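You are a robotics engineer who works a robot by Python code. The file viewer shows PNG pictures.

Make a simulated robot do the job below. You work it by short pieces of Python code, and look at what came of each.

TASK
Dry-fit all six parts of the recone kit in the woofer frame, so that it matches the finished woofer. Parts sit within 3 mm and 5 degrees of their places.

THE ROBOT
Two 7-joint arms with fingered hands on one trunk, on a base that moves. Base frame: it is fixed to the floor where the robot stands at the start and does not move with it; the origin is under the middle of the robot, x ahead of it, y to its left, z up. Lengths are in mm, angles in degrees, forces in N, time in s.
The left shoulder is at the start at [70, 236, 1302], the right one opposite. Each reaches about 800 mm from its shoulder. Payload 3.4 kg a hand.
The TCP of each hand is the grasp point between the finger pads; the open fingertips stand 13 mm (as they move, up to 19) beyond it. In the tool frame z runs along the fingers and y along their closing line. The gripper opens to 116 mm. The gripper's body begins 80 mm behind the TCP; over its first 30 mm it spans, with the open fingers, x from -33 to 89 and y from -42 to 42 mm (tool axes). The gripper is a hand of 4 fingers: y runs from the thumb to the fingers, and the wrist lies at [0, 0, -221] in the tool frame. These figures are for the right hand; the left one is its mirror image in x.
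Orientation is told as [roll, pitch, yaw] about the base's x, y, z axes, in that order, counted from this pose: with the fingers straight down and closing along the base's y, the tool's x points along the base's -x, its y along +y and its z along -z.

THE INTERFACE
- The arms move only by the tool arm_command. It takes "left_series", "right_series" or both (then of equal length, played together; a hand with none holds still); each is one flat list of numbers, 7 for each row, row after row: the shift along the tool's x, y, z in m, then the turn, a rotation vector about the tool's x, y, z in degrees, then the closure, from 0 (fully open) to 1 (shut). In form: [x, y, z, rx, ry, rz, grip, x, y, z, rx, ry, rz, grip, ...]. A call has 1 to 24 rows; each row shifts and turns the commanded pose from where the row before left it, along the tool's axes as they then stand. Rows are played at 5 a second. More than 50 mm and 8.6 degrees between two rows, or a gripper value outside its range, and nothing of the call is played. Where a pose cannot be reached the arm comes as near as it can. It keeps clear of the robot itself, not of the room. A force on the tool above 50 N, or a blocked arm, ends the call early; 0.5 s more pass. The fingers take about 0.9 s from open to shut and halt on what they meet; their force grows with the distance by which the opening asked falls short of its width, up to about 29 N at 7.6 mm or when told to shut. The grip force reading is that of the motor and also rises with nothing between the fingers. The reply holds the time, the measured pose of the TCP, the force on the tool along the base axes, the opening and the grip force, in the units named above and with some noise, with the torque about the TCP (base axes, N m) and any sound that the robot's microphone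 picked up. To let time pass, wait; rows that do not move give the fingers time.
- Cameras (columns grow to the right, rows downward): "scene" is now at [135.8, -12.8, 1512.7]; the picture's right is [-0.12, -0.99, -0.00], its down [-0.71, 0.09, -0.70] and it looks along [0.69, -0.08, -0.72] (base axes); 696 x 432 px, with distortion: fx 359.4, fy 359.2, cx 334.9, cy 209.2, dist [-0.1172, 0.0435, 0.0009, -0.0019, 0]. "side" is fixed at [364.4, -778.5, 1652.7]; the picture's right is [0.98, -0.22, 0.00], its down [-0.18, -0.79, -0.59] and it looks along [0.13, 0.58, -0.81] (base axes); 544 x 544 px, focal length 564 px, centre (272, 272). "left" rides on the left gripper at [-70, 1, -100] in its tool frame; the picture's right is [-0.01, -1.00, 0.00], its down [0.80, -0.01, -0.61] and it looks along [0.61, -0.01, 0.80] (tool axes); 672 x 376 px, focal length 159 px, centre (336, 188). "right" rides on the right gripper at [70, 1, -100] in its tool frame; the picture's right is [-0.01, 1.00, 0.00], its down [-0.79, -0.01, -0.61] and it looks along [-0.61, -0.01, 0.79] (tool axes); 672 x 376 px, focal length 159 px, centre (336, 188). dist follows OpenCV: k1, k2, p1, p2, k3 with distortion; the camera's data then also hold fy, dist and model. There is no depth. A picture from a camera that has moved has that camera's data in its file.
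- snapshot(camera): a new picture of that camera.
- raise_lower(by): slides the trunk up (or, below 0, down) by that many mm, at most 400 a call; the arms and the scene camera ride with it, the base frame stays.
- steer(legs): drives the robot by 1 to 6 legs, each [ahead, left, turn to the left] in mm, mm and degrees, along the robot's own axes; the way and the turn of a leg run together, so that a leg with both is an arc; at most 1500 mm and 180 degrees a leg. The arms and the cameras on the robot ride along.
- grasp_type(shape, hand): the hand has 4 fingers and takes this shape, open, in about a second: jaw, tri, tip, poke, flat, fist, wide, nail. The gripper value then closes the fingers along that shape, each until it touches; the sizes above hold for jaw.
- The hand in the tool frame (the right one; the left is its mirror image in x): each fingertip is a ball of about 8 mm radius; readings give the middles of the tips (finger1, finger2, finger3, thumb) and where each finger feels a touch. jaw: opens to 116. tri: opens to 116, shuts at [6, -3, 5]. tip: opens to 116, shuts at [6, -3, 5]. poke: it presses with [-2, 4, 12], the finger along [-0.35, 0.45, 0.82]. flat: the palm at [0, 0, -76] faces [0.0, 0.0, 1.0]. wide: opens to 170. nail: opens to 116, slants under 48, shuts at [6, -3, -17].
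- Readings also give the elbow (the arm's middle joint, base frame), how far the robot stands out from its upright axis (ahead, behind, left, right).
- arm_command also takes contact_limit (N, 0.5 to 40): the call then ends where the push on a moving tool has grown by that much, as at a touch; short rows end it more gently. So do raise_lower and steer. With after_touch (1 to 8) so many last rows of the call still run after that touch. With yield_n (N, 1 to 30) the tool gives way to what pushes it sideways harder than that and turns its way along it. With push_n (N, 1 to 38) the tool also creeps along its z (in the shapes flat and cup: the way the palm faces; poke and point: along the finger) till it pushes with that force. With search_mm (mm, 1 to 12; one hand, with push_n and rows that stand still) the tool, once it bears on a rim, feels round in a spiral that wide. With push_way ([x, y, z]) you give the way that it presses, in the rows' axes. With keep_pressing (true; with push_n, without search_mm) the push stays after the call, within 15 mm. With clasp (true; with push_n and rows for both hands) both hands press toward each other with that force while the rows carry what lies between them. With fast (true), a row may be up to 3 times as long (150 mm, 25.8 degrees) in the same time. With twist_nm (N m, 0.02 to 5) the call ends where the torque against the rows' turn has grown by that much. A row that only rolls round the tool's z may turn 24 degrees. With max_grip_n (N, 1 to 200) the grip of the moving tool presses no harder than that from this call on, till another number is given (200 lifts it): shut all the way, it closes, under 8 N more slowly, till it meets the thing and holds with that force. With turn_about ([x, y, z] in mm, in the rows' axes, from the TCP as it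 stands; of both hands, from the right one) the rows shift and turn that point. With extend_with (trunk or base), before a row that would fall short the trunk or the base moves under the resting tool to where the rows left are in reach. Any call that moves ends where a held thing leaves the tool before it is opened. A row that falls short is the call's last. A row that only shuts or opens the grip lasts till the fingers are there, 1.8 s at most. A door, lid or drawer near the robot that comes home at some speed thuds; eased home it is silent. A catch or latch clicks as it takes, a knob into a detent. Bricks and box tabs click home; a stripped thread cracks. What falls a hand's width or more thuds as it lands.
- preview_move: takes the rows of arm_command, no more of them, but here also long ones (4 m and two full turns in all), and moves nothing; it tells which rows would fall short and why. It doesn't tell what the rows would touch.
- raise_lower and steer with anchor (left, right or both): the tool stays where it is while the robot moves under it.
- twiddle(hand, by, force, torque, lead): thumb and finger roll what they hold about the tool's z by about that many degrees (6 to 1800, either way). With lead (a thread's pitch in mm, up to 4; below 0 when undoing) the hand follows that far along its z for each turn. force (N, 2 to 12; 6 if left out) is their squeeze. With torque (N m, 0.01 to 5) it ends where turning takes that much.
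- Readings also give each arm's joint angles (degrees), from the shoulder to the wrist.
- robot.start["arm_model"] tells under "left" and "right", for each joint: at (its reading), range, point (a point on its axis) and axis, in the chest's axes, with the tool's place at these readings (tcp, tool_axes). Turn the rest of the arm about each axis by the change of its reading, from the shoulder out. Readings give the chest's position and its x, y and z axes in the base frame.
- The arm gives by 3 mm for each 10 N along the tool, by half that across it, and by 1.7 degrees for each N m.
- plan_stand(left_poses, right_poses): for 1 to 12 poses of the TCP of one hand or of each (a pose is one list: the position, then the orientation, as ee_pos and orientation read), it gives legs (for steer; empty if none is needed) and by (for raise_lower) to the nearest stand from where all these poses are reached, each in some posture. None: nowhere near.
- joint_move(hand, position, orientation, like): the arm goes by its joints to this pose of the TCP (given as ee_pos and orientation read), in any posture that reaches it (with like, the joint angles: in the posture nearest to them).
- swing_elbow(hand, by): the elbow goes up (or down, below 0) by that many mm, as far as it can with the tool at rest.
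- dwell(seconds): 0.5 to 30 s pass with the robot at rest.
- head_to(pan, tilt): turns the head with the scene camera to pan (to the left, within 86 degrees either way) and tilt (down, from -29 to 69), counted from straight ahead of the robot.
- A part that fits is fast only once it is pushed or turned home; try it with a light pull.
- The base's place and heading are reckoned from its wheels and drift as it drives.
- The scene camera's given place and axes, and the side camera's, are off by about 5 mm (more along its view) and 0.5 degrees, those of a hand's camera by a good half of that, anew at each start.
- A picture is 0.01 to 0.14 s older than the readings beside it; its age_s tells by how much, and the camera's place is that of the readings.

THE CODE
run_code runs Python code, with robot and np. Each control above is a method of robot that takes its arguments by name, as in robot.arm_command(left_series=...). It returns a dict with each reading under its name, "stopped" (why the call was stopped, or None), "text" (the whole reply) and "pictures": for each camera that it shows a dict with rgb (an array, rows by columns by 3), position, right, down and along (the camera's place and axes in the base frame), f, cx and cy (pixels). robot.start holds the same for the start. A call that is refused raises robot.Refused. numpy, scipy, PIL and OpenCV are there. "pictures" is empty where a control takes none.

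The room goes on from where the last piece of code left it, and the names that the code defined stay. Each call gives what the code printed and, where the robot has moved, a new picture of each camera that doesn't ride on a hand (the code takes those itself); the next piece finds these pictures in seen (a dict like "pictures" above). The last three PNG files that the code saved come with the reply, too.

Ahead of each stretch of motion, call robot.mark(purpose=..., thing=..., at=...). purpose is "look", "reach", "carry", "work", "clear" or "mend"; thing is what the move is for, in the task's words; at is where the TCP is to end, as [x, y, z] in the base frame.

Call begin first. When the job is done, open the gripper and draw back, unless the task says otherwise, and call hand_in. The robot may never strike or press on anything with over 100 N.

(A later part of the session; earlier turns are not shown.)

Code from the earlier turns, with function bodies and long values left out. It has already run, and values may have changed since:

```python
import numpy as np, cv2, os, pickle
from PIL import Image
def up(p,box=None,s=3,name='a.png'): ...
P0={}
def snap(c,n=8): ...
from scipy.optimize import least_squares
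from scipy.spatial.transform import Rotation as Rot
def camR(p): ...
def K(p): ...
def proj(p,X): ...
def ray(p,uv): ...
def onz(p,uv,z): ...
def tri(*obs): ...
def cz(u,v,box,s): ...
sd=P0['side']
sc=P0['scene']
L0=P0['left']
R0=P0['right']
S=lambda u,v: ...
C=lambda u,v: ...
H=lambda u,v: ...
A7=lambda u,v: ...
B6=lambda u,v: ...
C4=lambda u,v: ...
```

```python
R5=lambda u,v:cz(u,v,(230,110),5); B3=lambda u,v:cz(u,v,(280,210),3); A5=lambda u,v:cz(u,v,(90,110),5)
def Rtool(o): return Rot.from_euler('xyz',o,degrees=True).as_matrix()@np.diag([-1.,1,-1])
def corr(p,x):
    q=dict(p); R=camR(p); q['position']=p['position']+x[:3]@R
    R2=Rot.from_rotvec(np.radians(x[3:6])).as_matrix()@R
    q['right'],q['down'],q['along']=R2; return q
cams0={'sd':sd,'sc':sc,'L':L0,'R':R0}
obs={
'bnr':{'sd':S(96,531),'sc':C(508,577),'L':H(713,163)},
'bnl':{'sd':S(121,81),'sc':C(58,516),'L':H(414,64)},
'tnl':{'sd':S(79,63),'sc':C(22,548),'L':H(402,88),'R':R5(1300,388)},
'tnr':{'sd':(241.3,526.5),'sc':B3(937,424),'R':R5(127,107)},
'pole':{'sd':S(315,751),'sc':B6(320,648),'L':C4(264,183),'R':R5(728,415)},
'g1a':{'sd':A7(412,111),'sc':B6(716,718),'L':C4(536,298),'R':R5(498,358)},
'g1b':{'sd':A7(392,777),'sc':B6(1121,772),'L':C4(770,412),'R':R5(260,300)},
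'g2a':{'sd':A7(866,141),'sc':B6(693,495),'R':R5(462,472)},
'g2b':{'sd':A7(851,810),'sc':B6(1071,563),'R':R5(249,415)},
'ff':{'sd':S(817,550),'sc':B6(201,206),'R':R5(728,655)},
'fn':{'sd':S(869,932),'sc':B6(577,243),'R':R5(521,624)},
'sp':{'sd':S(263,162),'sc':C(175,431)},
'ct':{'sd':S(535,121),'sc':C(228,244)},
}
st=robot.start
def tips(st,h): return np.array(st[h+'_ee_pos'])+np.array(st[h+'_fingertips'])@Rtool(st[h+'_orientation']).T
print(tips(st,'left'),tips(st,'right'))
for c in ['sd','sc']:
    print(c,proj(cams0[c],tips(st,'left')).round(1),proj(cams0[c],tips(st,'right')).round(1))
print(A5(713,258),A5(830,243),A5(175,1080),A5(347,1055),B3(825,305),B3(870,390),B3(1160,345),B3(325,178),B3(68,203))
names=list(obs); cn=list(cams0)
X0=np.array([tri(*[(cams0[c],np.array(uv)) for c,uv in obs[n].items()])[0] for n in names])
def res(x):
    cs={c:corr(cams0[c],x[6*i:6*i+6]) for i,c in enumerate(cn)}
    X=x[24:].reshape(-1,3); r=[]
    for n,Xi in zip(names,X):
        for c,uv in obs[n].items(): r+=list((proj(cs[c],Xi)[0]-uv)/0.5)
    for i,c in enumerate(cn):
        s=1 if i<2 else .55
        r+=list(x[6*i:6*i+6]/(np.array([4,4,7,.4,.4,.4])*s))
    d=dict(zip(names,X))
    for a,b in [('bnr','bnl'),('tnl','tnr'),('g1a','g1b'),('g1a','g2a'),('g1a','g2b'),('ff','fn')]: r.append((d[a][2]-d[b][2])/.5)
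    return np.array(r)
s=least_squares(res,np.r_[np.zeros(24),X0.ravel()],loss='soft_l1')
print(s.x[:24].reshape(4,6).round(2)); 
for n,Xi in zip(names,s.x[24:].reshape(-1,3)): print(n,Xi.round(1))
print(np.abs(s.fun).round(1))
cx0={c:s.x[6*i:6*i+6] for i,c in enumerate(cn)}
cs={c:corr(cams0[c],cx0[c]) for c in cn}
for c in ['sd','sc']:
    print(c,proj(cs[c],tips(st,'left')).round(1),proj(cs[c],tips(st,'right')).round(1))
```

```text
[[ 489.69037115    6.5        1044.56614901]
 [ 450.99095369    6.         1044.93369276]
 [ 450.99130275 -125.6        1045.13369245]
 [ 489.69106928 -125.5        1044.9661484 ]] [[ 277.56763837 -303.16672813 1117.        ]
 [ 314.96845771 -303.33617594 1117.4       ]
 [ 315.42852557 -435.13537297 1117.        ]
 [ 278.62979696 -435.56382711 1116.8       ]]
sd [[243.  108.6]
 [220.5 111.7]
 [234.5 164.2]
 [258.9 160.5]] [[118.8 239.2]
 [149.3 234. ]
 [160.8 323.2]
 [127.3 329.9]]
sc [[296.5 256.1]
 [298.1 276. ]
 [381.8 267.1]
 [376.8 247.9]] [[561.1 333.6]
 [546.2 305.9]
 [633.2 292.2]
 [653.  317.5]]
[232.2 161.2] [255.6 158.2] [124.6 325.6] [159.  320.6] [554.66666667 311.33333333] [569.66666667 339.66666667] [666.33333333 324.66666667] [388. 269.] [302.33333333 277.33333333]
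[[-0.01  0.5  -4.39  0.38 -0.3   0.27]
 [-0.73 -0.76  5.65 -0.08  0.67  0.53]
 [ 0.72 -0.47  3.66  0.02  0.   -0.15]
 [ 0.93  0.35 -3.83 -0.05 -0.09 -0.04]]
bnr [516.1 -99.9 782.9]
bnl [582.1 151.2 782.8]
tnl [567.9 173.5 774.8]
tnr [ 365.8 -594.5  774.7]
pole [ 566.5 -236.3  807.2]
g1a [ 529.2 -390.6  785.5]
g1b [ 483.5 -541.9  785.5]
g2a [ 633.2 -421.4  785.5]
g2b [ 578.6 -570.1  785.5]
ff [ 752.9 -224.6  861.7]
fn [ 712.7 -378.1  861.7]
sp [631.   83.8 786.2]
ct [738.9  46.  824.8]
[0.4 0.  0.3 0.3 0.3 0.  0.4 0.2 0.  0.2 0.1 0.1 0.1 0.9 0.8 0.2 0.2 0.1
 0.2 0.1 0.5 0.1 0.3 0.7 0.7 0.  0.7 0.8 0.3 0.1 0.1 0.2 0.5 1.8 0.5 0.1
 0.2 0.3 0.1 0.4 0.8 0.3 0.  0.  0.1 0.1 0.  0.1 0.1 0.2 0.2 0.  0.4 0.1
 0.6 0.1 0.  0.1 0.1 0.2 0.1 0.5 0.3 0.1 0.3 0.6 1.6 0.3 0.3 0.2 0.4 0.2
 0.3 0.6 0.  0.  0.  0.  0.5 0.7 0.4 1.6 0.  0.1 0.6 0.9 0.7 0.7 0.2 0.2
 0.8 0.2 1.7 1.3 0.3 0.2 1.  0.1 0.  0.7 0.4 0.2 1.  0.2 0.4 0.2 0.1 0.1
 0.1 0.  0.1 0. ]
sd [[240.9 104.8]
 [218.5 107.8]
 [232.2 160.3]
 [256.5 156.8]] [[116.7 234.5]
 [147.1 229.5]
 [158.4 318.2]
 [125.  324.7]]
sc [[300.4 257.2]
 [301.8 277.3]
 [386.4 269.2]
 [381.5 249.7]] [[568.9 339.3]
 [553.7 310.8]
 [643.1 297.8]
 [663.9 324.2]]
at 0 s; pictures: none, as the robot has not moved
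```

```python
from scipy.ndimage import map_coordinates, gaussian_filter
def circ(c,a=None):
    if a is None: a=np.linspace(0,360,181)
    a=np.radians(a); return np.c_[c[0]+c[3]*np.cos(a),c[1]+c[3]*np.sin(a),np.full(len(a),c[2])]
def overlay(p,curves,box,s,name,pts=None):
    im=p['rgb'][box[1]:box[3],box[0]:box[2]]
    im=cv2.resize(np.ascontiguousarray(im),None,fx=s,fy=s,interpolation=cv2.INTER_CUBIC)
    cols=[(255,0,0),(0,255,0),(0,255,255),(255,0,255),(255,255,0),(80,80,255)]
    for i,cv in enumerate(curves):
        uv=(proj(p,cv)-box[:2]+.5)*s-.5
        for q in uv[::2] if len(uv)>20 else uv:
            if np.all(np.abs(q)<1e4): cv2.circle(im,tuple(int(round(t)) for t in q),1 if len(uv)>20 else 3,cols[i%6],-1)
    if pts is not None:
        for q in (np.array(pts)-box[:2]+.5)*s-.5: cv2.circle(im,tuple(int(round(t)) for t in q),2,(255,255,255),-1)
    if name: Image.fromarray(im).save(name)
    return im
def fitc(views,c0,fix=None):
    # views: list of (cam, pixel pts)
    fix=fix or {}
    fr=[i for i in range(4) if i not in fix]
    def full(x):
        c=np.zeros(4); c[fr]=x
        for k,v in fix.items(): c[k]=v
        return c
    def f(x):
        c=full(x); r=[]
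        for p,uv in views:
            X=onz(p,uv,c[2]); d=X[:,:2]-c[:2]; a=np.degrees(np.arctan2(d[:,1],d[:,0]))
            q=proj(p,circ(c,a)); t=proj(p,circ(c,a+.5))-q; t/=np.linalg.norm(t,axis=1)[:,None]
            e=np.array(uv)-q; r+=list(e[:,0]*t[:,1]-e[:,1]*t[:,0])
        return np.array(r)
    s=least_squares(f,np.array(c0,float)[fr],loss='soft_l1',f_scale=.4)
    return full(s.x).round(1),round(float(np.sqrt(np.mean(s.fun**2))),2)
def edges(p,c,w=2.5,a=None,pol=0,ch=None,thr=3):
    if a is None: a=np.arange(0,360,4.)
    im=p['rgb'].astype(float)
    g=im.mean(2) if ch is None else im@np.array(ch,float)
    q=proj(p,circ(c,a)); t=proj(p,circ(c,a+.5))-q; t/=np.linalg.norm(t,axis=1)[:,None]
    n=np.c_[t[:,1],-t[:,0]]; c2=list(c); c2[3]+=.5
    n*=np.sign(np.sum(n*(proj(p,circ(c2,a))-q),1))[:,None]
    ss=np.arange(-w-.5,w+.51,.1); out=[]
    for qi,ni,ti in zip(q,n,t):
        if not(2<qi[0]<g.shape[1]-3 and 2<qi[1]<g.shape[0]-3): continue
        v=np.mean([map_coordinates(g,[qi[1]+ss*ni[1]+k*ti[1],qi[0]+ss*ni[0]+k*ti[0]],order=1) for k in(-.7,0,.7)],0)
        d=gaussian_filter(v,5,order=1)*10
        d=np.abs(d) if pol==0 else d*pol
        d=d[5:-5]; i=d.argmax()
        if 0<i<len(d)-1 and d[i]>thr: out.append(qi+ss[5+i]*ni)
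    return np.array(out)
SD,SC,LC,RC=cs['sd'],cs['sc'],cs['L'],cs['R']
A8=lambda u,v:cz(u,v,(270,145),8); C6=lambda u,v:cz(u,v,(255,225),6)
def pp(f,l): return np.array([f(*q) for q in l])
print('frame rim',fitc([(SD,pp(C6,[(60,295),(340,63),(661,325),(370,569),(150,135),(560,135),(560,500),(160,480)])),(SC,pp(B6,[(330,382),(582,610),(370,797),(105,590),(500,445),(520,740),(200,740)])),(LC,pp(C4,[(75,240),(240,447),(400,390),(120,60),(640,90)]))],[566,-236,860,85]))
print('fin gasket outer',fitc([(SD,pp(C6,[(684,350),(940,137),(1281,400),(1000,620),(1150,205),(780,195),(800,545),(1200,560)])),(SC,pp(B6,[(191,215),(360,87),(590,240),(420,385),(500,125),(260,320)]))],[733,-301,861,82]))
print('fin gasket inner',fitc([(SD,pp(C6,[(720,350),(930,163),(1242,400),(1000,592)])),(SC,pp(B6,[(213,215),(360,103),(568,240),(420,362)]))],[733,-301,861,82]))
print('fin cone',fitc([(SD,pp(C6,[(750,360),(950,205),(1201,415),(1000,571)])),(SC,pp(B6,[(232,220),(365,130),(538,250),(410,341)]))],[733,-301,851,62]))
print('fin cap',fitc([(SD,pp(C6,[(867,410),(950,335),(1058,422),(970,497)])),(SC,pp(B6,[(316,265),(375,214),(440,268),(385,314)]))],[733,-301,830,27]))
print('plate',fitc([(SD,pp(C6,[(228,385),(340,295),(469,395),(350,485)])),(SC,pp(B6,[(222,640),(315,566),(418,645),(325,724)])),(LC,pp(C4,[(173,230),(320,51),(365,120),(230,297)]))],[566,-236,810,35]))
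print('spider seat outer',fitc([(SD,pp(C6,[(186,365),(340,236),(514,375)])),(SC,pp(B6,[(320,520),(455,635)])),(LC,pp(C4,[(147,250),(431,80),(230,332)]))],[566,-236,820,45]))
print('gap',fitc([(SD,pp(C6,[(302,391),(345,355),(394,395),(350,429)])),(SC,pp(B6,[(284,645),(318,615),(355,648),(322,680)])),(LC,pp(C4,[(229,195),(278,138),(301,165),(252,227)]))],[566,-236,810,13]))
print('spider',fitc([(SD,pp(A8,[(94,215),(258,98),(429,222),(255,342)])),(SC,pp(C,[(98,435),(180,367),(251,425),(168,496)])),(LC,pp(H,[(424,0),(497,60),(538,10)]))],[631,84,786,40]))
print('spider hole',fitc([(SD,pp(A8,[(204,218),(260,180),(318,220),(260,257)])),(SC,pp(C,[(150,432),(177,408),(201,430),(173,453)]))],[631,84,786,14]))
print('ring top outer',fitc([(SD,pp(A8,[(206,450),(375,320),(380,574),(500,372)])),(SC,pp(C,[(417,392),(340,457),(380,345)])),(LC,pp(H,[(560,5),(620,36),(667,3)]))],[630,0,800,38]))
print('cone outer',fitc([(SD,pp(A8,[(524,470),(825,262),(1160,515),(860,733),(620,655),(1050,330)])),(SC,pp(C,[(286,240),(440,336),(330,172)]))],[720,-50,830,70]))
print('cone hole',fitc([(SD,pp(A8,[(756,560),(820,513),(889,565),(825,611)]))],[720,-50,783,14],{2:784}))
print('coil top',fitc([(SD,pp(A8,[(635,157),(692,117),(751,160),(695,198)])),(SC,pp(C,[(203,245),(228,225),(251,243),(227,264)]))],[739,46,825,13]))
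print('cap',fitc([(SD,pp(A7,[(83,345),(200,232),(317,345),(200,462)])),(SC,pp(B6,[(825,830),(880,781),(972,862),(912,916)])),(LC,pp(C4,[(478,475),(580,395),(608,425),(510,505)]))],[460,-438,780,27]))
```

```text
frame rim (array([ 567.4, -236.5,  856.1,   87.8]), 0.9)
fin gasket outer (array([ 732.1, -301.8,  863. ,   83.5]), 0.81)
fin gasket inner (array([ 732.2, -301.6,  862. ,   74.2]), 0.22)
fin cone (array([ 732.8, -301.2,  855.2,   63.9]), 0.57)
fin cap (array([ 733.1, -301. ,  837.1,   27.9]), 0.32)
plate (array([ 566.5, -235.8,  810. ,   35.7]), 0.6)
spider seat outer (array([ 567.1, -235.8,  819.9,   49.6]), 0.24)
gap (array([ 566.3, -236.2,  807.9,   13.5]), 0.31)
spider (array([630.6,  82.7, 787.7,  46. ]), 0.47)
spider hole (array([630.8,  83.4, 787.2,  15.4]), 0.13)
ring top outer (array([635. , -17.6, 801.4,  43.9]), 1.56)
cone outer (array([740.8, -69.8, 816.4,  80.2]), 0.35)
cone hole (array([2041.6, 4661.7,  784. , 4903.3]), 4.32)
coil top (array([738.4,  46.9, 822.9,  15.6]), 0.75)
cap (array([ 464.8, -437.7,  787.3,   27.5]), 0.48)
at 0 s; pictures: none, as the robot has not moved
```

```python
for z in [783,786,790]:
    X=onz(SD,pp(A8,[(756,560),(820,513),(889,565),(825,611)]),z); print(z,X.mean(0).round(1),np.linalg.norm(X[0]-X[2])/2,np.linalg.norm(X[1]-X[3])/2)
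for z in [812,816,820]:
    X=onz(SD,pp(A8,[(585,470),(820,305),(1098,510),(860,677)]),z); print('cone inner',z,fitc([(SD,pp(A8,[(585,470),(820,305),(1098,510),(860,677),(660,615),(1000,360)]))],[740,-70,z,64],{2:z}))
print('slat1',onz(SD,pp(A8,[(793,195),(793,225),(1162,205),(1162,232)]),793).round(0))
print('slat2',onz(SD,pp(A8,[(1188,325),(1188,358),(1090,356)]),793).round(0))
print('board far',onz(SD,pp(A8,[(1168,120)]),783).round(0),onz(SD,pp(S,[(907,550)]),783).round(0))
print('table far',onz(SD,pp(S,[(905,88)]),775).round(0),onz(SD,[(497,510)],775).round(0))
th=np.radians(-14.7); U=np.array([np.cos(th),np.sin(th),0]); V=np.array([-np.sin(th),np.cos(th),0])
def uv_(X): X=np.atleast_2d(X); return np.c_[X@U,X@V,X[:,2]].round(0)
print('door floor',uv_(onz(SD,[A5(380,1028),A5(815,1045)],0)))
print('wall floor',uv_(onz(RC,[R5(830,240),R5(895,95),R5(935,60),R5(965,5)],0)))
print('handle',uv_(tri((SD,(154.5,62.5)),(SC,(167,353)),(LC,H(270,462)))[0]),tri((SD,(154.5,62.5)),(SC,(167,353)),(LC,H(270,462))))
print('table',uv_([[567.9,173.5,775],[365.8,-594.5,775]]),uv_(onz(SD,pp(S,[(905,88)]),775)))
print('other table',uv_(onz(SD,[(159,528)],775)),uv_(onz(RC,[H(503,163)],775)))
print('base',onz(LC,[H(585,290),H(650,258),H(720,300)],200).round(),onz(SD,[(166,400),(150,320),(140,455)],200).round())
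for n,X in dict(frame=[566.6,-236,810],fin=[732.5,-301.5,860],spider=[630.7,83,787],coil=[738.4,47,823],cone=[740.8,-70,816],cap=[464.8,-437.7,787],ring=[635,-17,801]).items(): print(n,uv_(X))
overlay(SD,[circ([738.4,46.9,822.9,15.6]),circ([738.4,46.9,783,15.6]),circ([630.6,82.7,787.7,46]),circ([630.6,82.7,783,46]),circ([740.8,-69.8,816.4,80.2]),circ([740.8,-69.8,783,15.5])],(270,145,430,250),8,'a.png')
overlay(SC,[circ([738.4,46.9,822.9,15.6]),circ([738.4,46.9,783,15.6]),circ([630.6,82.7,787.7,46]),circ([630.6,82.7,783,46]),circ([740.8,-69.8,816.4,80.2]),circ([740.8,-69.8,783,15.5])],(240,200,370,320),9,'b.png')
up(L0,(190,0,350,60),8,'c.png')
```

```text
783 [742.6 -65.4 783. ] 17.141243756492656 16.942336017417986
786 [741.3 -67.9 786. ] 17.0823347316901 16.884110575504735
790 [739.5 -71.2 790. ] 17.00378936528677 16.806476652953982
cone inner 812 (array([742.5, -65.8, 812. ,  64.5]), 0.29)
cone inner 816 (array([740.7, -69.2, 816. ,  64.2]), 0.29)
cone inner 820 (array([738.9, -72.5, 820. ,  63.9]), 0.29)
slat1 [[773.  56. 793.]
 [769.  44. 793.]
 [870.  31. 793.]
 [867.  21. 793.]]
slat2 [[861. -14. 793.]
 [856. -25. 793.]
 [831. -19. 793.]]
board far [[890.  72. 783.]] [[ 827. -177.  783.]]
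table far [[931.  80. 775.]] [[ 740. -654.  775.]]
door floor [[159. 341.   0.]
 [458. 339.   0.]]
wall floor [[777. 340.   0.]
 [534. 323.   0.]
 [474. 354.   0.]
 [398. 355.   0.]]
handle [[ 296.  291. 1013.]] (array([ 360.6,  206.1, 1013.4]), [array([1.6, 0.2]), array([-0.7,  1.2]), array([0.5, 1.2])])
table [[ 505.  312.  775.]
 [ 505. -482.  775.]] [[881. 313. 775.]]
other table [[ 386. -489.  775.]] [[ 386. -484.  775.]]
base [[ 149.  206.  200.]
 [ 248.    1.  200.]
 [ 119. -216.  200.]] [[ 227. -112.  200.]
 [ 208.  153.  200.]
 [ 145. -248.  200.]]
frame [[608. -84. 810.]]
fin [[ 785. -106.  860.]]
spider [[589. 240. 787.]]
coil [[702. 233. 823.]]
cone [[734. 120. 816.]]
cap [[ 561. -305.  787.]]
ring [[619. 145. 801.]]
at 0 s; pictures: a.png, b.png, c.png
```

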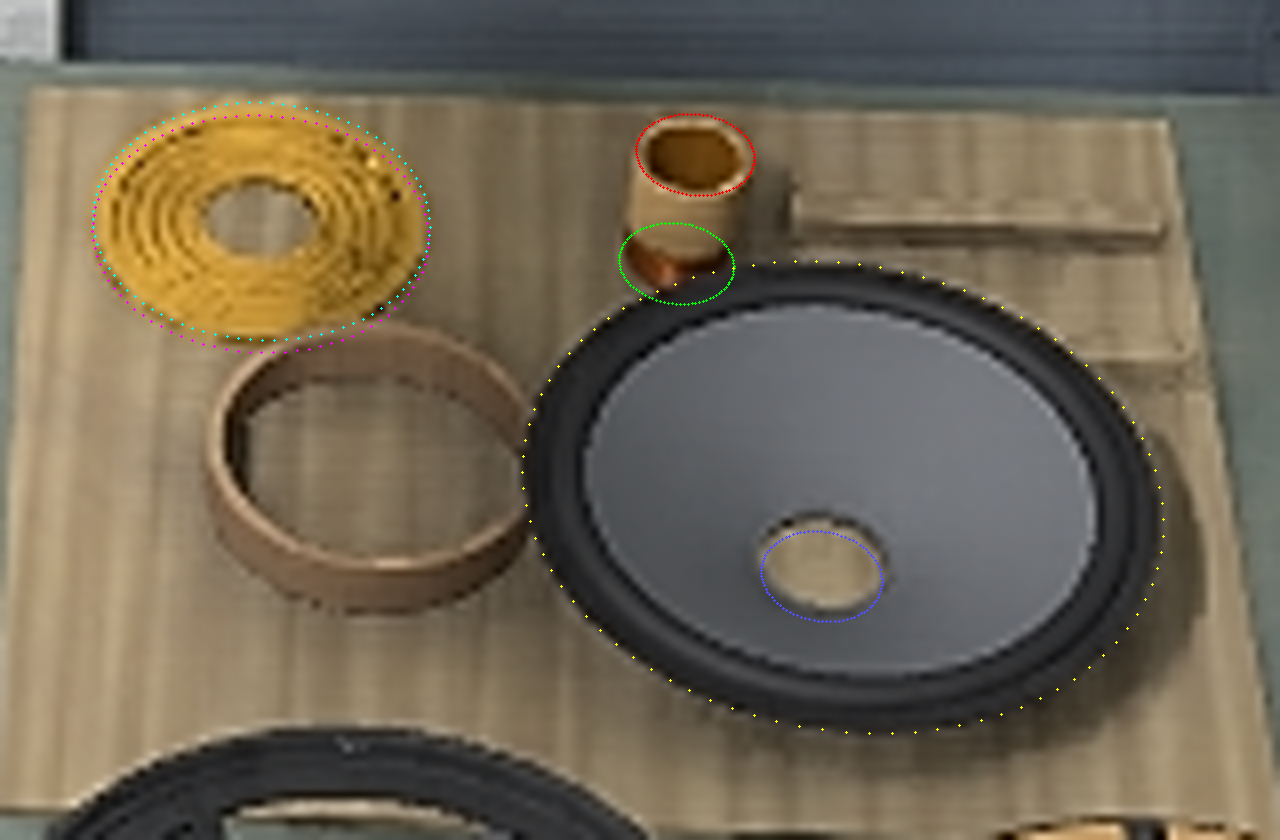

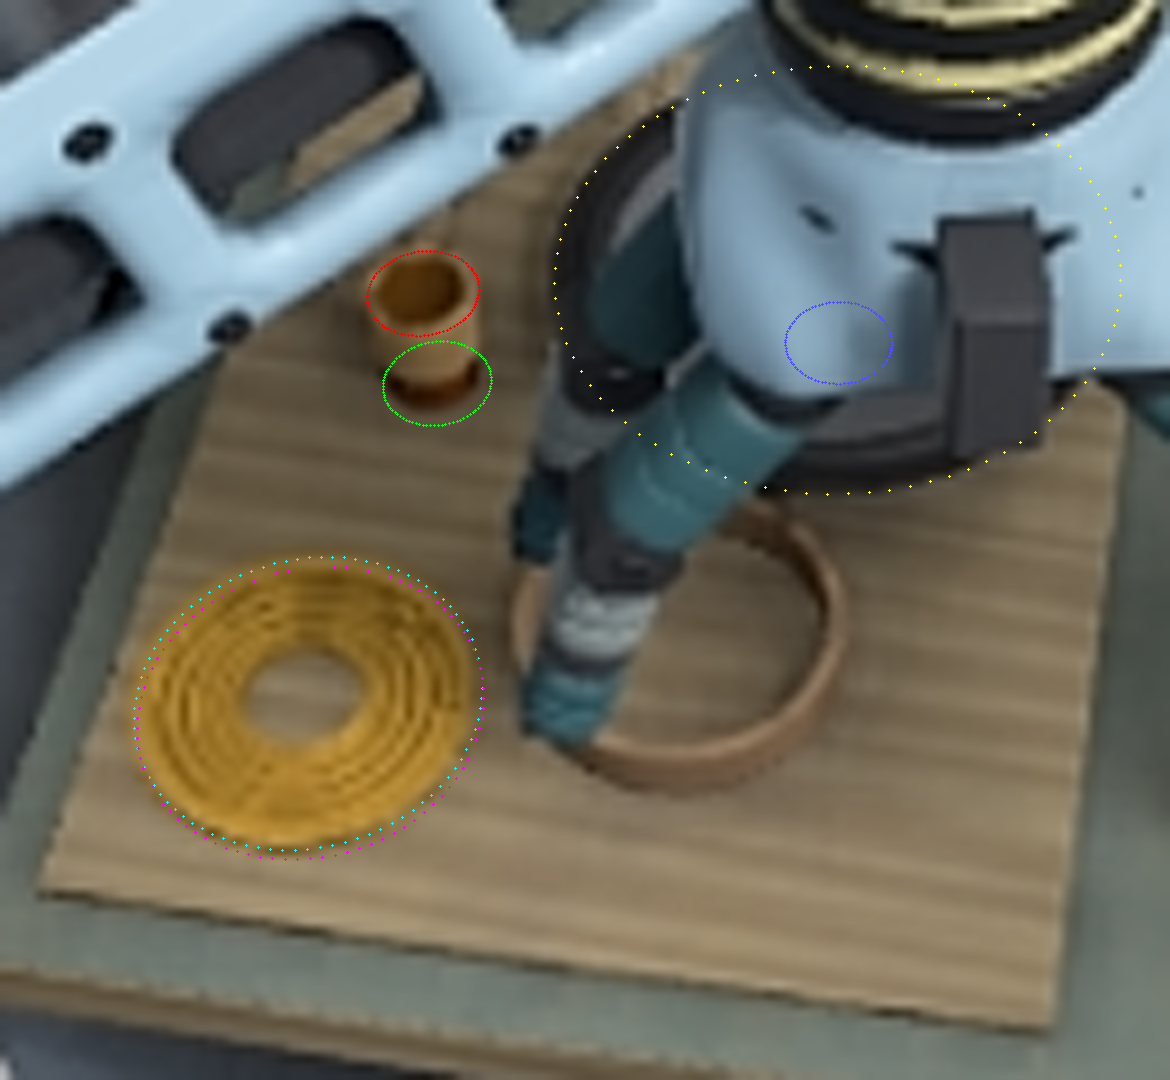

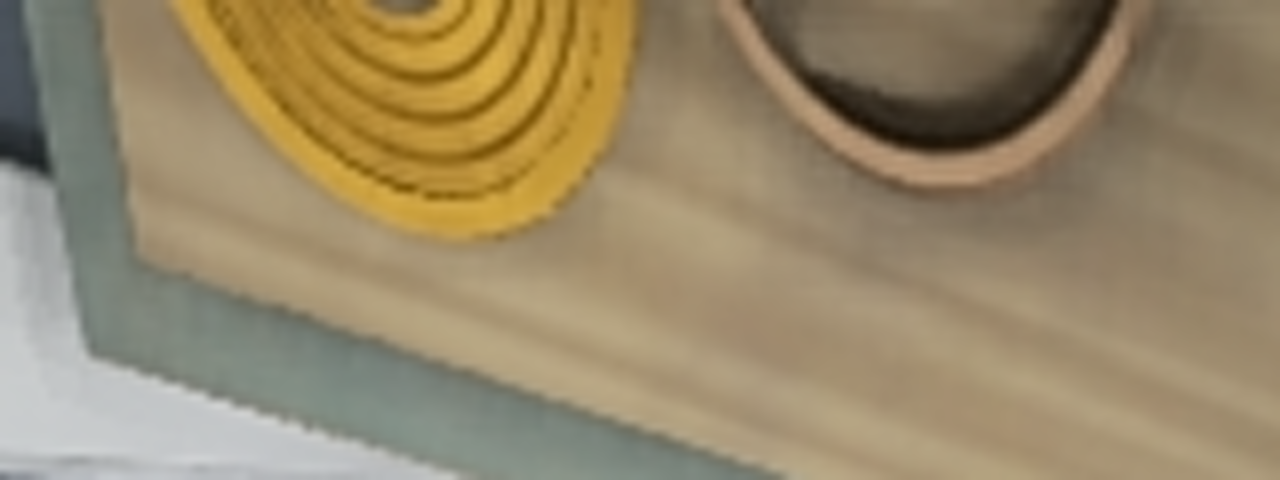

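```python
AM=robot.start['arm_model']
def fk(h,q):
    m=AM[h]; R=np.eye(3); t=np.zeros(3); pts=[]
    for i in range(7):
        a=np.array(m['axis'][i]); a=a/np.linalg.norm(a); p=np.array(m['point'][i])
        pts.append(R@p+t)
        Ri=Rot.from_rotvec(a*np.radians(q[i]-m['at'][i])).as_matrix()
        t=t+R@(p-Ri@p); R=R@Ri
    return R@np.array(m['tcp'])+t, R@np.array(m['tool_axes']).T, np.array(pts)
def Rz(a): return Rot.from_euler('z',a,degrees=True).as_matrix()
def ik(h,pos,R,q0,w=.02):
    lo,hi=np.array(AM[h]['range']).T
    def f(q):
        p,Rq,_=fk(h,q); return np.r_[p-pos,np.degrees(Rot.from_matrix(Rq@R.T).as_rotvec())*3,(q-q0)*w]
    s=least_squares(f,np.clip(q0,lo+2.1,hi-2.1),bounds=(lo+2,hi-2)); return s.x,np.linalg.norm(s.fun[:6])
def room(u,v,z): return u*U+v*V+np.array([0,0,z])
def simpath(h,stand,way,q0,n=8):
    u,v,hd,z=stand; c=room(u,v,z); Rc=Rz(hd); q=np.array(q0,float)
    p,R,_=fk(h,q); p=Rc@p+c; yaw=hd
    for name,(P,Y) in way:
        mv=-1e9
        for k in range(1,n+1):
            pk=p+(np.array(P)-p)*k/n; yk=yaw+(Y-yaw)*k/n
            q,e=ik(h,Rc.T@(pk-c),Rc.T@Rtool([0,0,yk]),q)
            el=uv_(Rc@fk(h,q)[2][3]+c)[0]; mv=max(mv,el[1])
        print(f'  {name:8s} err {e:.1f} q',q.round(0),'elbow',el,'maxv',mv)
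        p=np.array(P,float); yaw=Y
wayL=[('coil+',(room(702,233,900),-105)),('coil',(room(702,233,818),-105)),('fr+',(room(608,-84,900),-105)),('fr',(room(608,-84,830),-105)),('sp',(room(589,240,795),-105)),('fr',(room(608,-84,830),-105)),('cone',(room(734,120,810),-15)),('fr',(room(608,-84,860),-15))]
wayR=[('g1',(room(670,-290,790),105)),('fr',(room(676,-45,865),105)),('g2',(room(780,-330,790),75)),('fr',(room(530,-84,865),-105)),('cap',(room(561,-305,790),-15)),('fr',(room(608,-84,850),-15))]
for stand in [(200,-80,-14.7,1250),(220,-100,-14.7,1200),(200,-100,0,1250),(220,-60,-14.7,1300)]:
    print(stand); simpath('left',stand,wayL,AM['left']['at']); simpath('right',stand,wayR,AM['right']['at'])
print(robot.plan_stand(left_poses=[list(P)+[0,0,Y] for n,(P,Y) in wayL])['text'])
print(robot.preview_move(left_series=[-0.1,0.1,0.1,0,0,60,0]))
```

```text
(200, -80, -14.7, 1250)
  coil+    err 0.0 q [  57.   53.  -67.   87. -109.   85. -150.] elbow [ 428.  362. 1158.] maxv 362.0
  coil     err 0.0 q [  51.   48.  -70.   77. -113.   75. -153.] elbow [ 432.  342. 1129.] maxv 360.0
  fr+      err 0.0 q [  56.   14.  -76.   94. -122.   96. -107.] elbow [ 497.  200. 1105.] maxv 339.0
  fr       err 0.0 q [  51.   13.  -80.   86. -127.   87. -110.] elbow [ 484.  192. 1084.] maxv 199.0
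  sp       err 0.0 q [  43.   66.  -76.  103. -116.   66. -140.] elbow [ 366.  396. 1153.] maxv 396.0
  fr       err 0.0 q [  52.   13.  -80.   86. -127.   87. -110.] elbow [ 484.  193. 1085.] maxv 384.0
  cone     err 0.0 q [  48.   26.  -59.   65. -127.   82.  -59.] elbow [ 468.  257. 1090.] maxv 257.0
  fr       err 0.0 q [  44.   11.  -67.   89. -136.   98.  -25.] elbow [ 465.  184. 1060.] maxv 256.0
  g1       err 0.0 q [  47.   40.  -72.   84. -121.   76.   13.] elbow [ 439. -468. 1101.] maxv -468.0
  fr       err 0.0 q [  58.    2.  -74.   66. -125.   88.   30.] elbow [ 504. -295. 1111.] maxv -295.0
  g2       err 0.0 q [  57.   19.  -65.   37. -119.   73.   15.] elbow [ 498. -379. 1115.] maxv -319.0
  fr       err 117.9 q [ -16.  -13.   -8.  119. -162.   99.  170.] elbow [ 222. -248.  987.] maxv -248.0
  cap      err 0.0 q [   3.   37.  -30.  110. -147.   92.  125.] elbow [ 303. -468. 1025.] maxv -283.0
  fr       err 0.0 q [  26.    2.  -47.   90. -159.  106.  140.] elbow [ 405. -304. 1013.] maxv -304.0
(220, -100, -14.7, 1200)
  coil+    err 0.0 q [  57.   60.  -62.   95. -106.   91. -150.] elbow [ 427.  364. 1126.] maxv 364.0
  coil     err 0.0 q [  51.   57.  -65.   88. -110.   80. -152.] elbow [ 428.  352. 1100.] maxv 363.0
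  fr+      err 0.0 q [  58.   19.  -72.  105. -118.  103. -103.] elbow [ 519.  202. 1067.] maxv 348.0
  fr       err 0.0 q [  53.   19.  -77.   99. -124.   94. -106.] elbow [ 505.  203. 1045.] maxv 204.0
  sp       err 0.0 q [  43.   76.  -73.  113. -112.   69. -141.] elbow [ 357.  397. 1137.] maxv 397.0
  fr       err 0.0 q [  54.   20.  -78.   99. -124.   94. -105.] elbow [ 506.  203. 1046.] maxv 388.0
  cone     err 0.0 q [  48.   35.  -57.   81. -124.   89.  -55.] elbow [ 473.  277. 1052.] maxv 277.0
  fr       err 0.0 q [  46.   16.  -65.  102. -131.  105.  -20.] elbow [ 489.  190. 1021.] maxv 274.0
  g1       err 0.0 q [  48.   43.  -70.   96. -120.   83.   20.] elbow [ 457. -502. 1063.] maxv -502.0
  fr       err 0.0 q [  61.    1.  -73.   73. -123.   95.   36.] elbow [ 530. -313. 1074.] maxv -313.0
  g2       err 0.0 q [  55.   29.  -64.   60. -120.   82.   27.] elbow [ 503. -443. 1068.] maxv -340.0
  fr       err 131.4 q [ -20.  -16.  -10.  128. -162.  104.  170.] elbow [ 226. -253.  945.] maxv -253.0
  cap      err 0.0 q [   4.   41.  -32.  121. -143.   99.  134.] elbow [ 329. -501.  986.] maxv -287.0
  fr       err 0.0 q [  31.    3.  -52.   97. -152.  113.  149.] elbow [ 446. -324.  976.] maxv -324.0
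(200, -100, 0, 1250)
  coil+    err 0.0 q [  66.   28.  -73.   64. -111.   86. -161.] elbow [ 408.  306. 1154.] maxv 306.0
  coil     err 0.0 q [  60.   21.  -75.   50. -114.   76. -166.] elbow [ 413.  277. 1126.] maxv 304.0
  fr+      err 0.0 q [  60.   -2.  -80.   79. -121.   93. -118.] elbow [ 445.  173. 1118.] maxv 282.0
  fr       err 0.0 q [  55.   -3.  -85.   70. -125.   85. -121.] elbow [ 432.  161. 1096.] maxv 172.0
  sp       err 0.0 q [  52.   45.  -80.   87. -116.   72. -151.] elbow [ 328.  357. 1122.] maxv 357.0
  fr       err 0.0 q [  55.   -3.  -85.   70. -125.   85. -122.] elbow [ 432.  161. 1096.] maxv 345.0
  cone     err 0.0 q [  60.   -3.  -66.   29. -126.   75.  -75.] elbow [ 449.  171. 1125.] maxv 196.0
  fr       err 0.0 q [  49.   -4.  -74.   74. -134.   94.  -34.] elbow [ 421.  156. 1080.] maxv 197.0
  g1       err 0.0 q [  36.   60.  -66.   98. -119.   70.   23.] elbow [ 481. -499. 1128.] maxv -499.0
  fr       err 0.0 q [  53.   21.  -69.   83. -125.   91.   41.] elbow [ 553. -324. 1099.] maxv -324.0
  g2       err 0.0 q [  43.   47.  -59.   66. -116.   73.   30.] elbow [ 517. -448. 1112.] maxv -351.0
  fr       err 116.3 q [ -28.  -20.    4.  130. -162.   95.  170.] elbow [ 210. -244. 1009.] maxv -244.0
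  cap      err 0.0 q [ -21.   41.  -10.  121. -147.   88.  131.] elbow [ 322. -491. 1045.] maxv -283.0
  fr       err 0.0 q [  16.   11.  -35.  103. -161.  110.  144.] elbow [ 427. -318.  996.] maxv -318.0
(220, -60, -14.7, 1300)
  coil+    err 0.0 q [  53.   52.  -71.   88. -112.   78. -146.] elbow [ 444.  378. 1193.] maxv 378.0
  coil     err 0.0 q [  48.   45.  -74.   75. -115.   68. -150.] elbow [ 450.  352. 1162.] maxv 375.0
  fr+      err 0.0 q [  52.   11.  -80.   89. -127.   91. -106.] elbow [ 506.  203. 1134.] maxv 348.0
  fr       err 0.0 q [  47.    8.  -84.   79. -131.   81. -109.] elbow [ 491.  190. 1116.] maxv 202.0
  sp       err 0.0 q [  40.   61.  -82.   99. -122.   60. -135.] elbow [ 392.  404. 1182.] maxv 404.0
  fr       err 0.0 q [  47.    9.  -84.   79. -131.   81. -109.] elbow [ 492.  190. 1116.] maxv 390.0
  cone     err 0.0 q [  44.   23.  -61.   62. -130.   77.  -57.] elbow [ 479.  261. 1120.] maxv 261.0
  fr       err 0.0 q [  39.    7.  -70.   84. -142.   92.  -25.] elbow [ 467.  186. 1092.] maxv 260.0
  g1       err 0.0 q [  42.   41.  -74.   80. -123.   68.   11.] elbow [ 445. -451. 1139.] maxv -451.0
  fr       err 0.0 q [  52.    6.  -76.   69. -128.   84.   31.] elbow [ 508. -294. 1136.] maxv -294.0
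  g2       err 0.0 q [  53.   18.  -64.   30. -119.   66.   10.] elbow [ 509. -353. 1149.] maxv -317.0
  fr       err 105.7 q [ -22.  -11.   -7.  116. -162.   91.  170.] elbow [ 215. -241. 1041.] maxv -241.0
  cap      err 0.0 q [  -1.   40.  -32.  105. -147.   81.  125.] elbow [ 308. -460. 1082.] maxv -278.0
  fr       err 0.0 q [  20.    7.  -48.   91. -160.   99.  139.] elbow [ 400. -306. 1050.] maxv -306.0
legs: [[300.0, -225.0, 0.0]]
by: 0.0
{'stopped': None, 'text': 'every row is in reach\nleft fingertips at the last pose, as now bent (base frame): [[636.0, 58.0, 946.0], [617.0, 91.0, 946.0], [503.0, 25.0, 946.0], [522.0, -8.0, 946.0]]', 'every row is in reach': '', 'left fingertips at the last pose, as now bent (base frame)': [[636.0, 58.0, 946.0], [617.0, 91.0, 946.0], [503.0, 25.0, 946.0], [522.0, -8.0, 946.0]], 'pictures': {}}
at 0 s; pictures: scene, side
```

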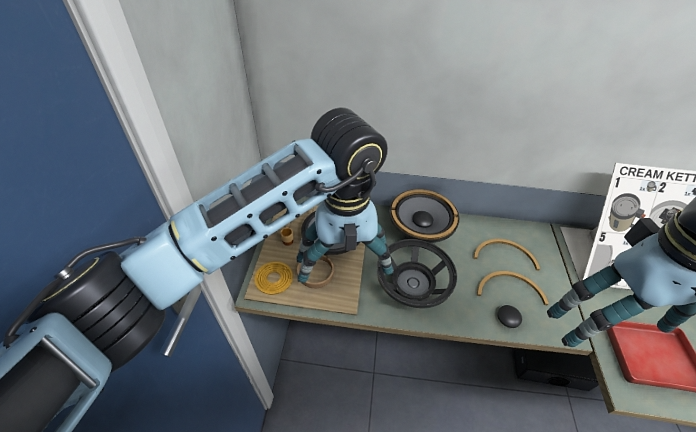

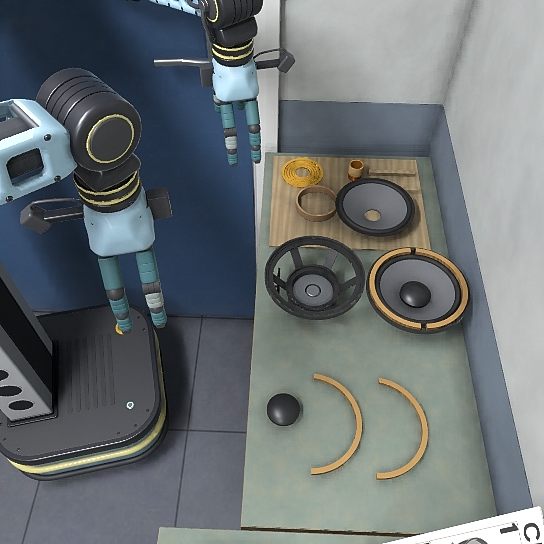

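```python
wayL=[('coil+',(room(702,233,900),-105)),('coil',(room(702,233,818),-105)),('fr+',(room(608,-84,900),-105)),('fr',(room(608,-84,830),-105)),('sp',(room(589,240,795),-105)),('fr',(room(608,-84,830),-105)),('cone',(room(734,120,810),-15)),('fr+',(room(608,-84,900),-15)),('cap',(room(561,-305,790),-15)),('fr',(room(608,-84,850),-15)),
('g1',(room(670,-290,790),-75)),('fr',(room(676,-45,865),-75)),('g2',(room(780,-330,790),-105)),('fr',(room(530,-84,865),75))]
for stand in [(250,-260,-14.7,1250),(280,-250,-14.7,1303),(260,-220,-5,1250),(290,-260,-10,1303)]:
    print(stand); simpath('left',stand,wayL,AM['left']['at'])
print('card',uv_(tri((SC,(615,163)),(RC,H(420,563)))[0]),tri((SC,(615,163)),(RC,H(420,563))))
print(uv_(onz(RC,[H(198,305),H(435,347)],780)),uv_(onz(SC,[(583,280)],780)))
print(uv_(tri((SC,(615,163)),(SD,(543,508)))[0]),tri((SC,(615,163)),(SD,(543,508))))
print('gaskets',uv_(onz(SD,pp(A7,[(412,111),(730,460),(392,777),(866,141),(1190,510),(851,810)]),785)))
up(L0,(270,110,672,300),3,'a.png')
```

```text
(250, -260, -14.7, 1250)
  coil+    err 7.7 q [  85.   75. -107.   83.  -91.   68. -170.] elbow [ 415.  235. 1232.] maxv 235.0
  coil     err 10.9 q [  74.   67. -109.   74.  -90.   56. -170.] elbow [ 441.  220. 1205.] maxv 233.0
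  fr+      err 0.0 q [  81.   54. -106.  124. -108.   74. -108.] elbow [ 496.  184. 1213.] maxv 229.0
  fr       err 0.0 q [  73.   50. -110.  115. -115.   66. -107.] elbow [ 504.  170. 1184.] maxv 183.0
  sp       err 1.1 q [  87.   83. -132.   92.  -93.   46. -170.] elbow [ 370.  247. 1228.] maxv 247.0
  fr       err 0.0 q [  84.   46. -122.  115. -112.   60. -104.] elbow [ 521.  159. 1213.] maxv 247.0
  cone     err 0.0 q [  78.   55. -114.   76.  -89.   56.  -68.] elbow [ 490.  187. 1201.] maxv 193.0
  fr+      err 0.0 q [  88.   53. -113.  124. -106.   70.  -16.] elbow [ 503.  180. 1231.] maxv 201.0
  cap      err 0.0 q [  67.    5. -112.   92. -115.   68.    6.] elbow [ 567.  -26. 1134.] maxv 160.0
  fr       err 0.0 q [  83.   49. -117.  118. -111.   64.  -15.] elbow [ 512.  169. 1212.] maxv 169.0
  g1       err 0.0 q [  72.    2. -113.   71. -101.   63.  -75.] elbow [ 575.  -39. 1156.] maxv 146.0
  fr       err 0.0 q [  88.   49. -118.  106. -100.   63.  -91.] elbow [ 514.  169. 1231.] maxv 169.0
  g2       err 17.0 q [  62.  -21.  -91.   18. -108.   64. -138.] elbow [ 534. -147. 1135.] maxv 140.0
  fr       err 0.0 q [  34.   59.  -72.  135. -131.   87.   72.] elbow [ 418.  198. 1118.] maxv 198.0
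(280, -250, -14.7, 1303)
  coil+    err 2.0 q [  73.   76. -103.   85.  -92.   61. -170.] elbow [ 435.  247. 1269.] maxv 247.0
  coil     err 6.5 q [  66.   66. -109.   73.  -90.   48. -170.] elbow [ 468.  227. 1240.] maxv 244.0
  fr+      err 0.0 q [  71.   52. -107.  123. -119.   71. -102.] elbow [ 524.  187. 1233.] maxv 236.0
  fr       err 0.0 q [  64.   47. -111.  112. -125.   63. -102.] elbow [ 529.  168. 1203.] maxv 185.0
  sp       err 0.0 q [  63.   80. -116.   89.  -96.   37. -167.] elbow [ 405.  254. 1259.] maxv 254.0
  fr       err 0.0 q [  63.   47. -109.  112. -125.   64. -103.] elbow [ 527.  169. 1201.] maxv 253.0
  cone     err 0.0 q [  59.   56.  -96.   76. -101.   55.  -66.] elbow [ 498.  198. 1208.] maxv 203.0
  fr+      err 0.0 q [  62.   53.  -97.  123. -121.   76.  -15.] elbow [ 510.  190. 1211.] maxv 212.0
  cap      err 0.0 q [  47.    5. -102.   85. -133.   75.    1.] elbow [ 544.  -17. 1111.] maxv 170.0
  fr       err 0.0 q [  58.   50. -101.  116. -126.   70.  -16.] elbow [ 512.  179. 1193.] maxv 179.0
  g1       err 0.0 q [  58.    1. -105.   66. -116.   65.  -75.] elbow [ 575.  -36. 1150.] maxv 157.0
  fr       err 0.0 q [  70.   50. -106.  106. -113.   64.  -88.] elbow [ 529.  181. 1228.] maxv 181.0
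  g2       err 21.9 q [  55.  -21.  -90.   19. -115.   58. -135.] elbow [ 548. -137. 1162.] maxv 152.0
  fr       err 0.0 q [  16.   54.  -65.  131. -145.   86.   69.] elbow [ 409.  193. 1129.] maxv 193.0
(260, -220, -5, 1250)
  coil+    err 0.0 q [  57.   56.  -65.   79. -107.   83. -170.] elbow [ 402.  261. 1165.] maxv 261.0
  coil     err 1.3 q [  74.   51. -106.   69.  -90.   60. -170.] elbow [ 436.  249. 1189.] maxv 259.0
  fr+      err 0.0 q [  81.   33. -104.  114. -105.   76. -106.] elbow [ 502.  190. 1203.] maxv 256.0
  fr       err 0.0 q [  74.   30. -109.  106. -112.   69. -107.] elbow [ 503.  176. 1171.] maxv 188.0
  sp       err 0.0 q [  75.   69. -115.   93.  -99.   52. -162.] elbow [ 356.  289. 1207.] maxv 289.0
  fr       err 0.0 q [  73.   30. -109.  106. -113.   69. -107.] elbow [ 502.  176. 1169.] maxv 286.0
  cone     err 0.0 q [ 69.  38. -97.  70. -99.  65. -66.] elbow [ 473.  208. 1162.] maxv 215.0
  fr+      err 0.0 q [  74.   34.  -98.  114. -109.   81.  -18.] elbow [ 494.  192. 1180.] maxv 221.0
  cap      err 0.0 q [  57.  -11. -105.   75. -120.   76.   -5.] elbow [ 513.  -18. 1101.] maxv 171.0
  fr       err 0.0 q [  70.   32. -102.  109. -114.   75.  -18.] elbow [ 493.  184. 1161.] maxv 184.0
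  g1       err 0.0 q [  62.  -19. -105.   47. -107.   69.  -87.] elbow [ 520.  -51. 1128.] maxv 160.0
  fr       err 0.0 q [  77.   32. -104.   96. -104.   72.  -92.] elbow [ 503.  184. 1189.] maxv 184.0
  g2       err 58.3 q [  58.  -21.  -90.   35. -119.   59. -130.] elbow [ 512.  -62. 1121.] maxv 152.0
  fr       err 0.0 q [  28.   35.  -66.  126. -139.  102.   65.] elbow [ 385.  181. 1046.] maxv 181.0
(290, -260, -10, 1303)
  coil+    err 4.9 q [  81.   69. -111.   82.  -91.   60. -170.] elbow [ 436.  238. 1273.] maxv 238.0
  coil     err 9.8 q [  70.   60. -112.   71.  -90.   49. -170.] elbow [ 464.  218. 1237.] maxv 236.0
  fr+      err 0.0 q [  75.   47. -111.  122. -117.   69. -104.] elbow [ 517.  182. 1240.] maxv 228.0
  fr       err 0.0 q [  68.   42. -114.  111. -123.   62. -104.] elbow [ 522.  163. 1208.] maxv 180.0
  sp       err 0.0 q [  68.   75. -120.   87.  -95.   39. -170.] elbow [ 398.  247. 1254.] maxv 247.0
  fr       err 0.0 q [  66.   43. -113.  111. -124.   63. -105.] elbow [ 520.  164. 1205.] maxv 246.0
  cone     err 0.0 q [  62.   50.  -99.   72. -100.   56.  -68.] elbow [ 493.  188. 1205.] maxv 195.0
  fr+      err 0.0 q [  65.   49. -100.  122. -120.   75.  -17.] elbow [ 501.  186. 1214.] maxv 205.0
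  cap      err 0.0 q [  48.    2. -105.   84. -132.   74.   -1.] elbow [ 538.  -19. 1115.] maxv 166.0
  fr       err 0.0 q [  61.   46. -104.  114. -125.   69.  -17.] elbow [ 503.  174. 1195.] maxv 174.0
  g1       err 0.0 q [  58.   -3. -107.   64. -114.   64.  -77.] elbow [ 567.  -41. 1153.] maxv 152.0
  fr       err 0.0 q [  72.   45. -109.  104. -111.   64.  -90.] elbow [ 521.  174. 1231.] maxv 174.0
  g2       err 26.5 q [  53.  -21.  -90.   24. -118.   59. -134.] elbow [ 544. -125. 1158.] maxv 146.0
  fr       err 0.0 q [  12.   49.  -61.  130. -147.   89.   62.] elbow [ 377.  178. 1113.] maxv 178.0
card [[ 824. -508. 1040.]] (array([ 668.6, -700.4, 1040.1]), [array([-0.2,  0.1]), array([-0.2,  0.1])])
[[ 683. -934.  780.]
 [ 675. -606.  780.]] [[ 687. -517.  780.]]
[[ 828. -508. 1040.]] (array([ 672., -702., 1040.]), [array([-0.6, -0.9]), array([-1.7,  1.4])])
gaskets [[ 611. -243.  785.]
 [ 683. -327.  785.]
 [ 605. -401.  785.]
 [ 719. -247.  785.]
 [ 786. -335.  785.]
 [ 704. -405.  785.]]
at 0 s; pictures: a.png
```

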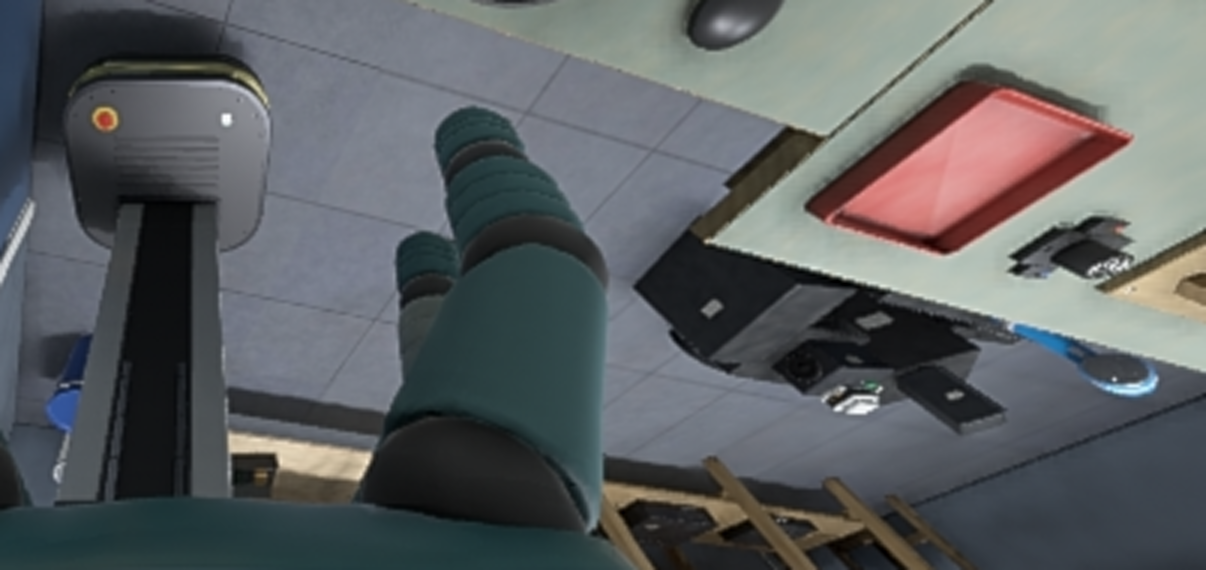

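```python
L3=lambda u,v:cz(u,v,(270,110),3)
print('leg foot',uv_(onz(LC,pp(L3,[(727,183),(785,125)]),0)),'edge',uv_(onz(LC,pp(L3,[(705,240),(825,137)]),775)),uv_(onz(LC,pp(L3,[(690,228),(727,183),(785,125)]),745)))
print('black thing',uv_(onz(LC,pp(L3,[(635,285),(690,235),(700,350),(760,380)]),0)),uv_(onz(LC,pp(L3,[(635,285),(690,235),(700,350),(760,380)]),400)))
print('box under',uv_(onz(SC,[(515,372),(597,394)],0)),uv_(onz(RC,pp(R5,[(225,105),(222,62),(135,35)]),0)))
print('base',onz(LC,pp(L3,[(65,110),(170,55),(270,110),(262,210)]),150).round())
up(sc,(440,300,696,432),5,'a.png')
up(R0,(150,0,480,160),4,'b.png')
up(L0,(440,130,620,280),7,'c.png')
```

```text
leg foot [[  250. -1533.     0.]
 [  426. -1519.     0.]] edge [[ 386. -483.  775.]
 [ 501. -484.  775.]] [[ 383. -499.  745.]
 [ 436. -487.  745.]
 [ 498. -482.  745.]]
black thing [[ -138. -1595.     0.]
 [   76. -1591.     0.]
 [ -347. -2094.     0.]
 [ -432. -2485.     0.]] [[   97. -1012.   400.]
 [  236. -1009.   400.]
 [  -39. -1336.   400.]
 [  -94. -1591.   400.]]
box under [[ 756. -646.    0.]
 [ 702. -976.    0.]] [[ 798. -653.    0.]
 [ 735. -658.    0.]
 [ 728. -780.    0.]]
base [[ 118.  227.  150.]
 [ 237.   -6.  150.]
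 [ 121. -221.  150.]
 [-144. -227.  150.]]
at 0 s; pictures: a.png, b.png, c.png
```

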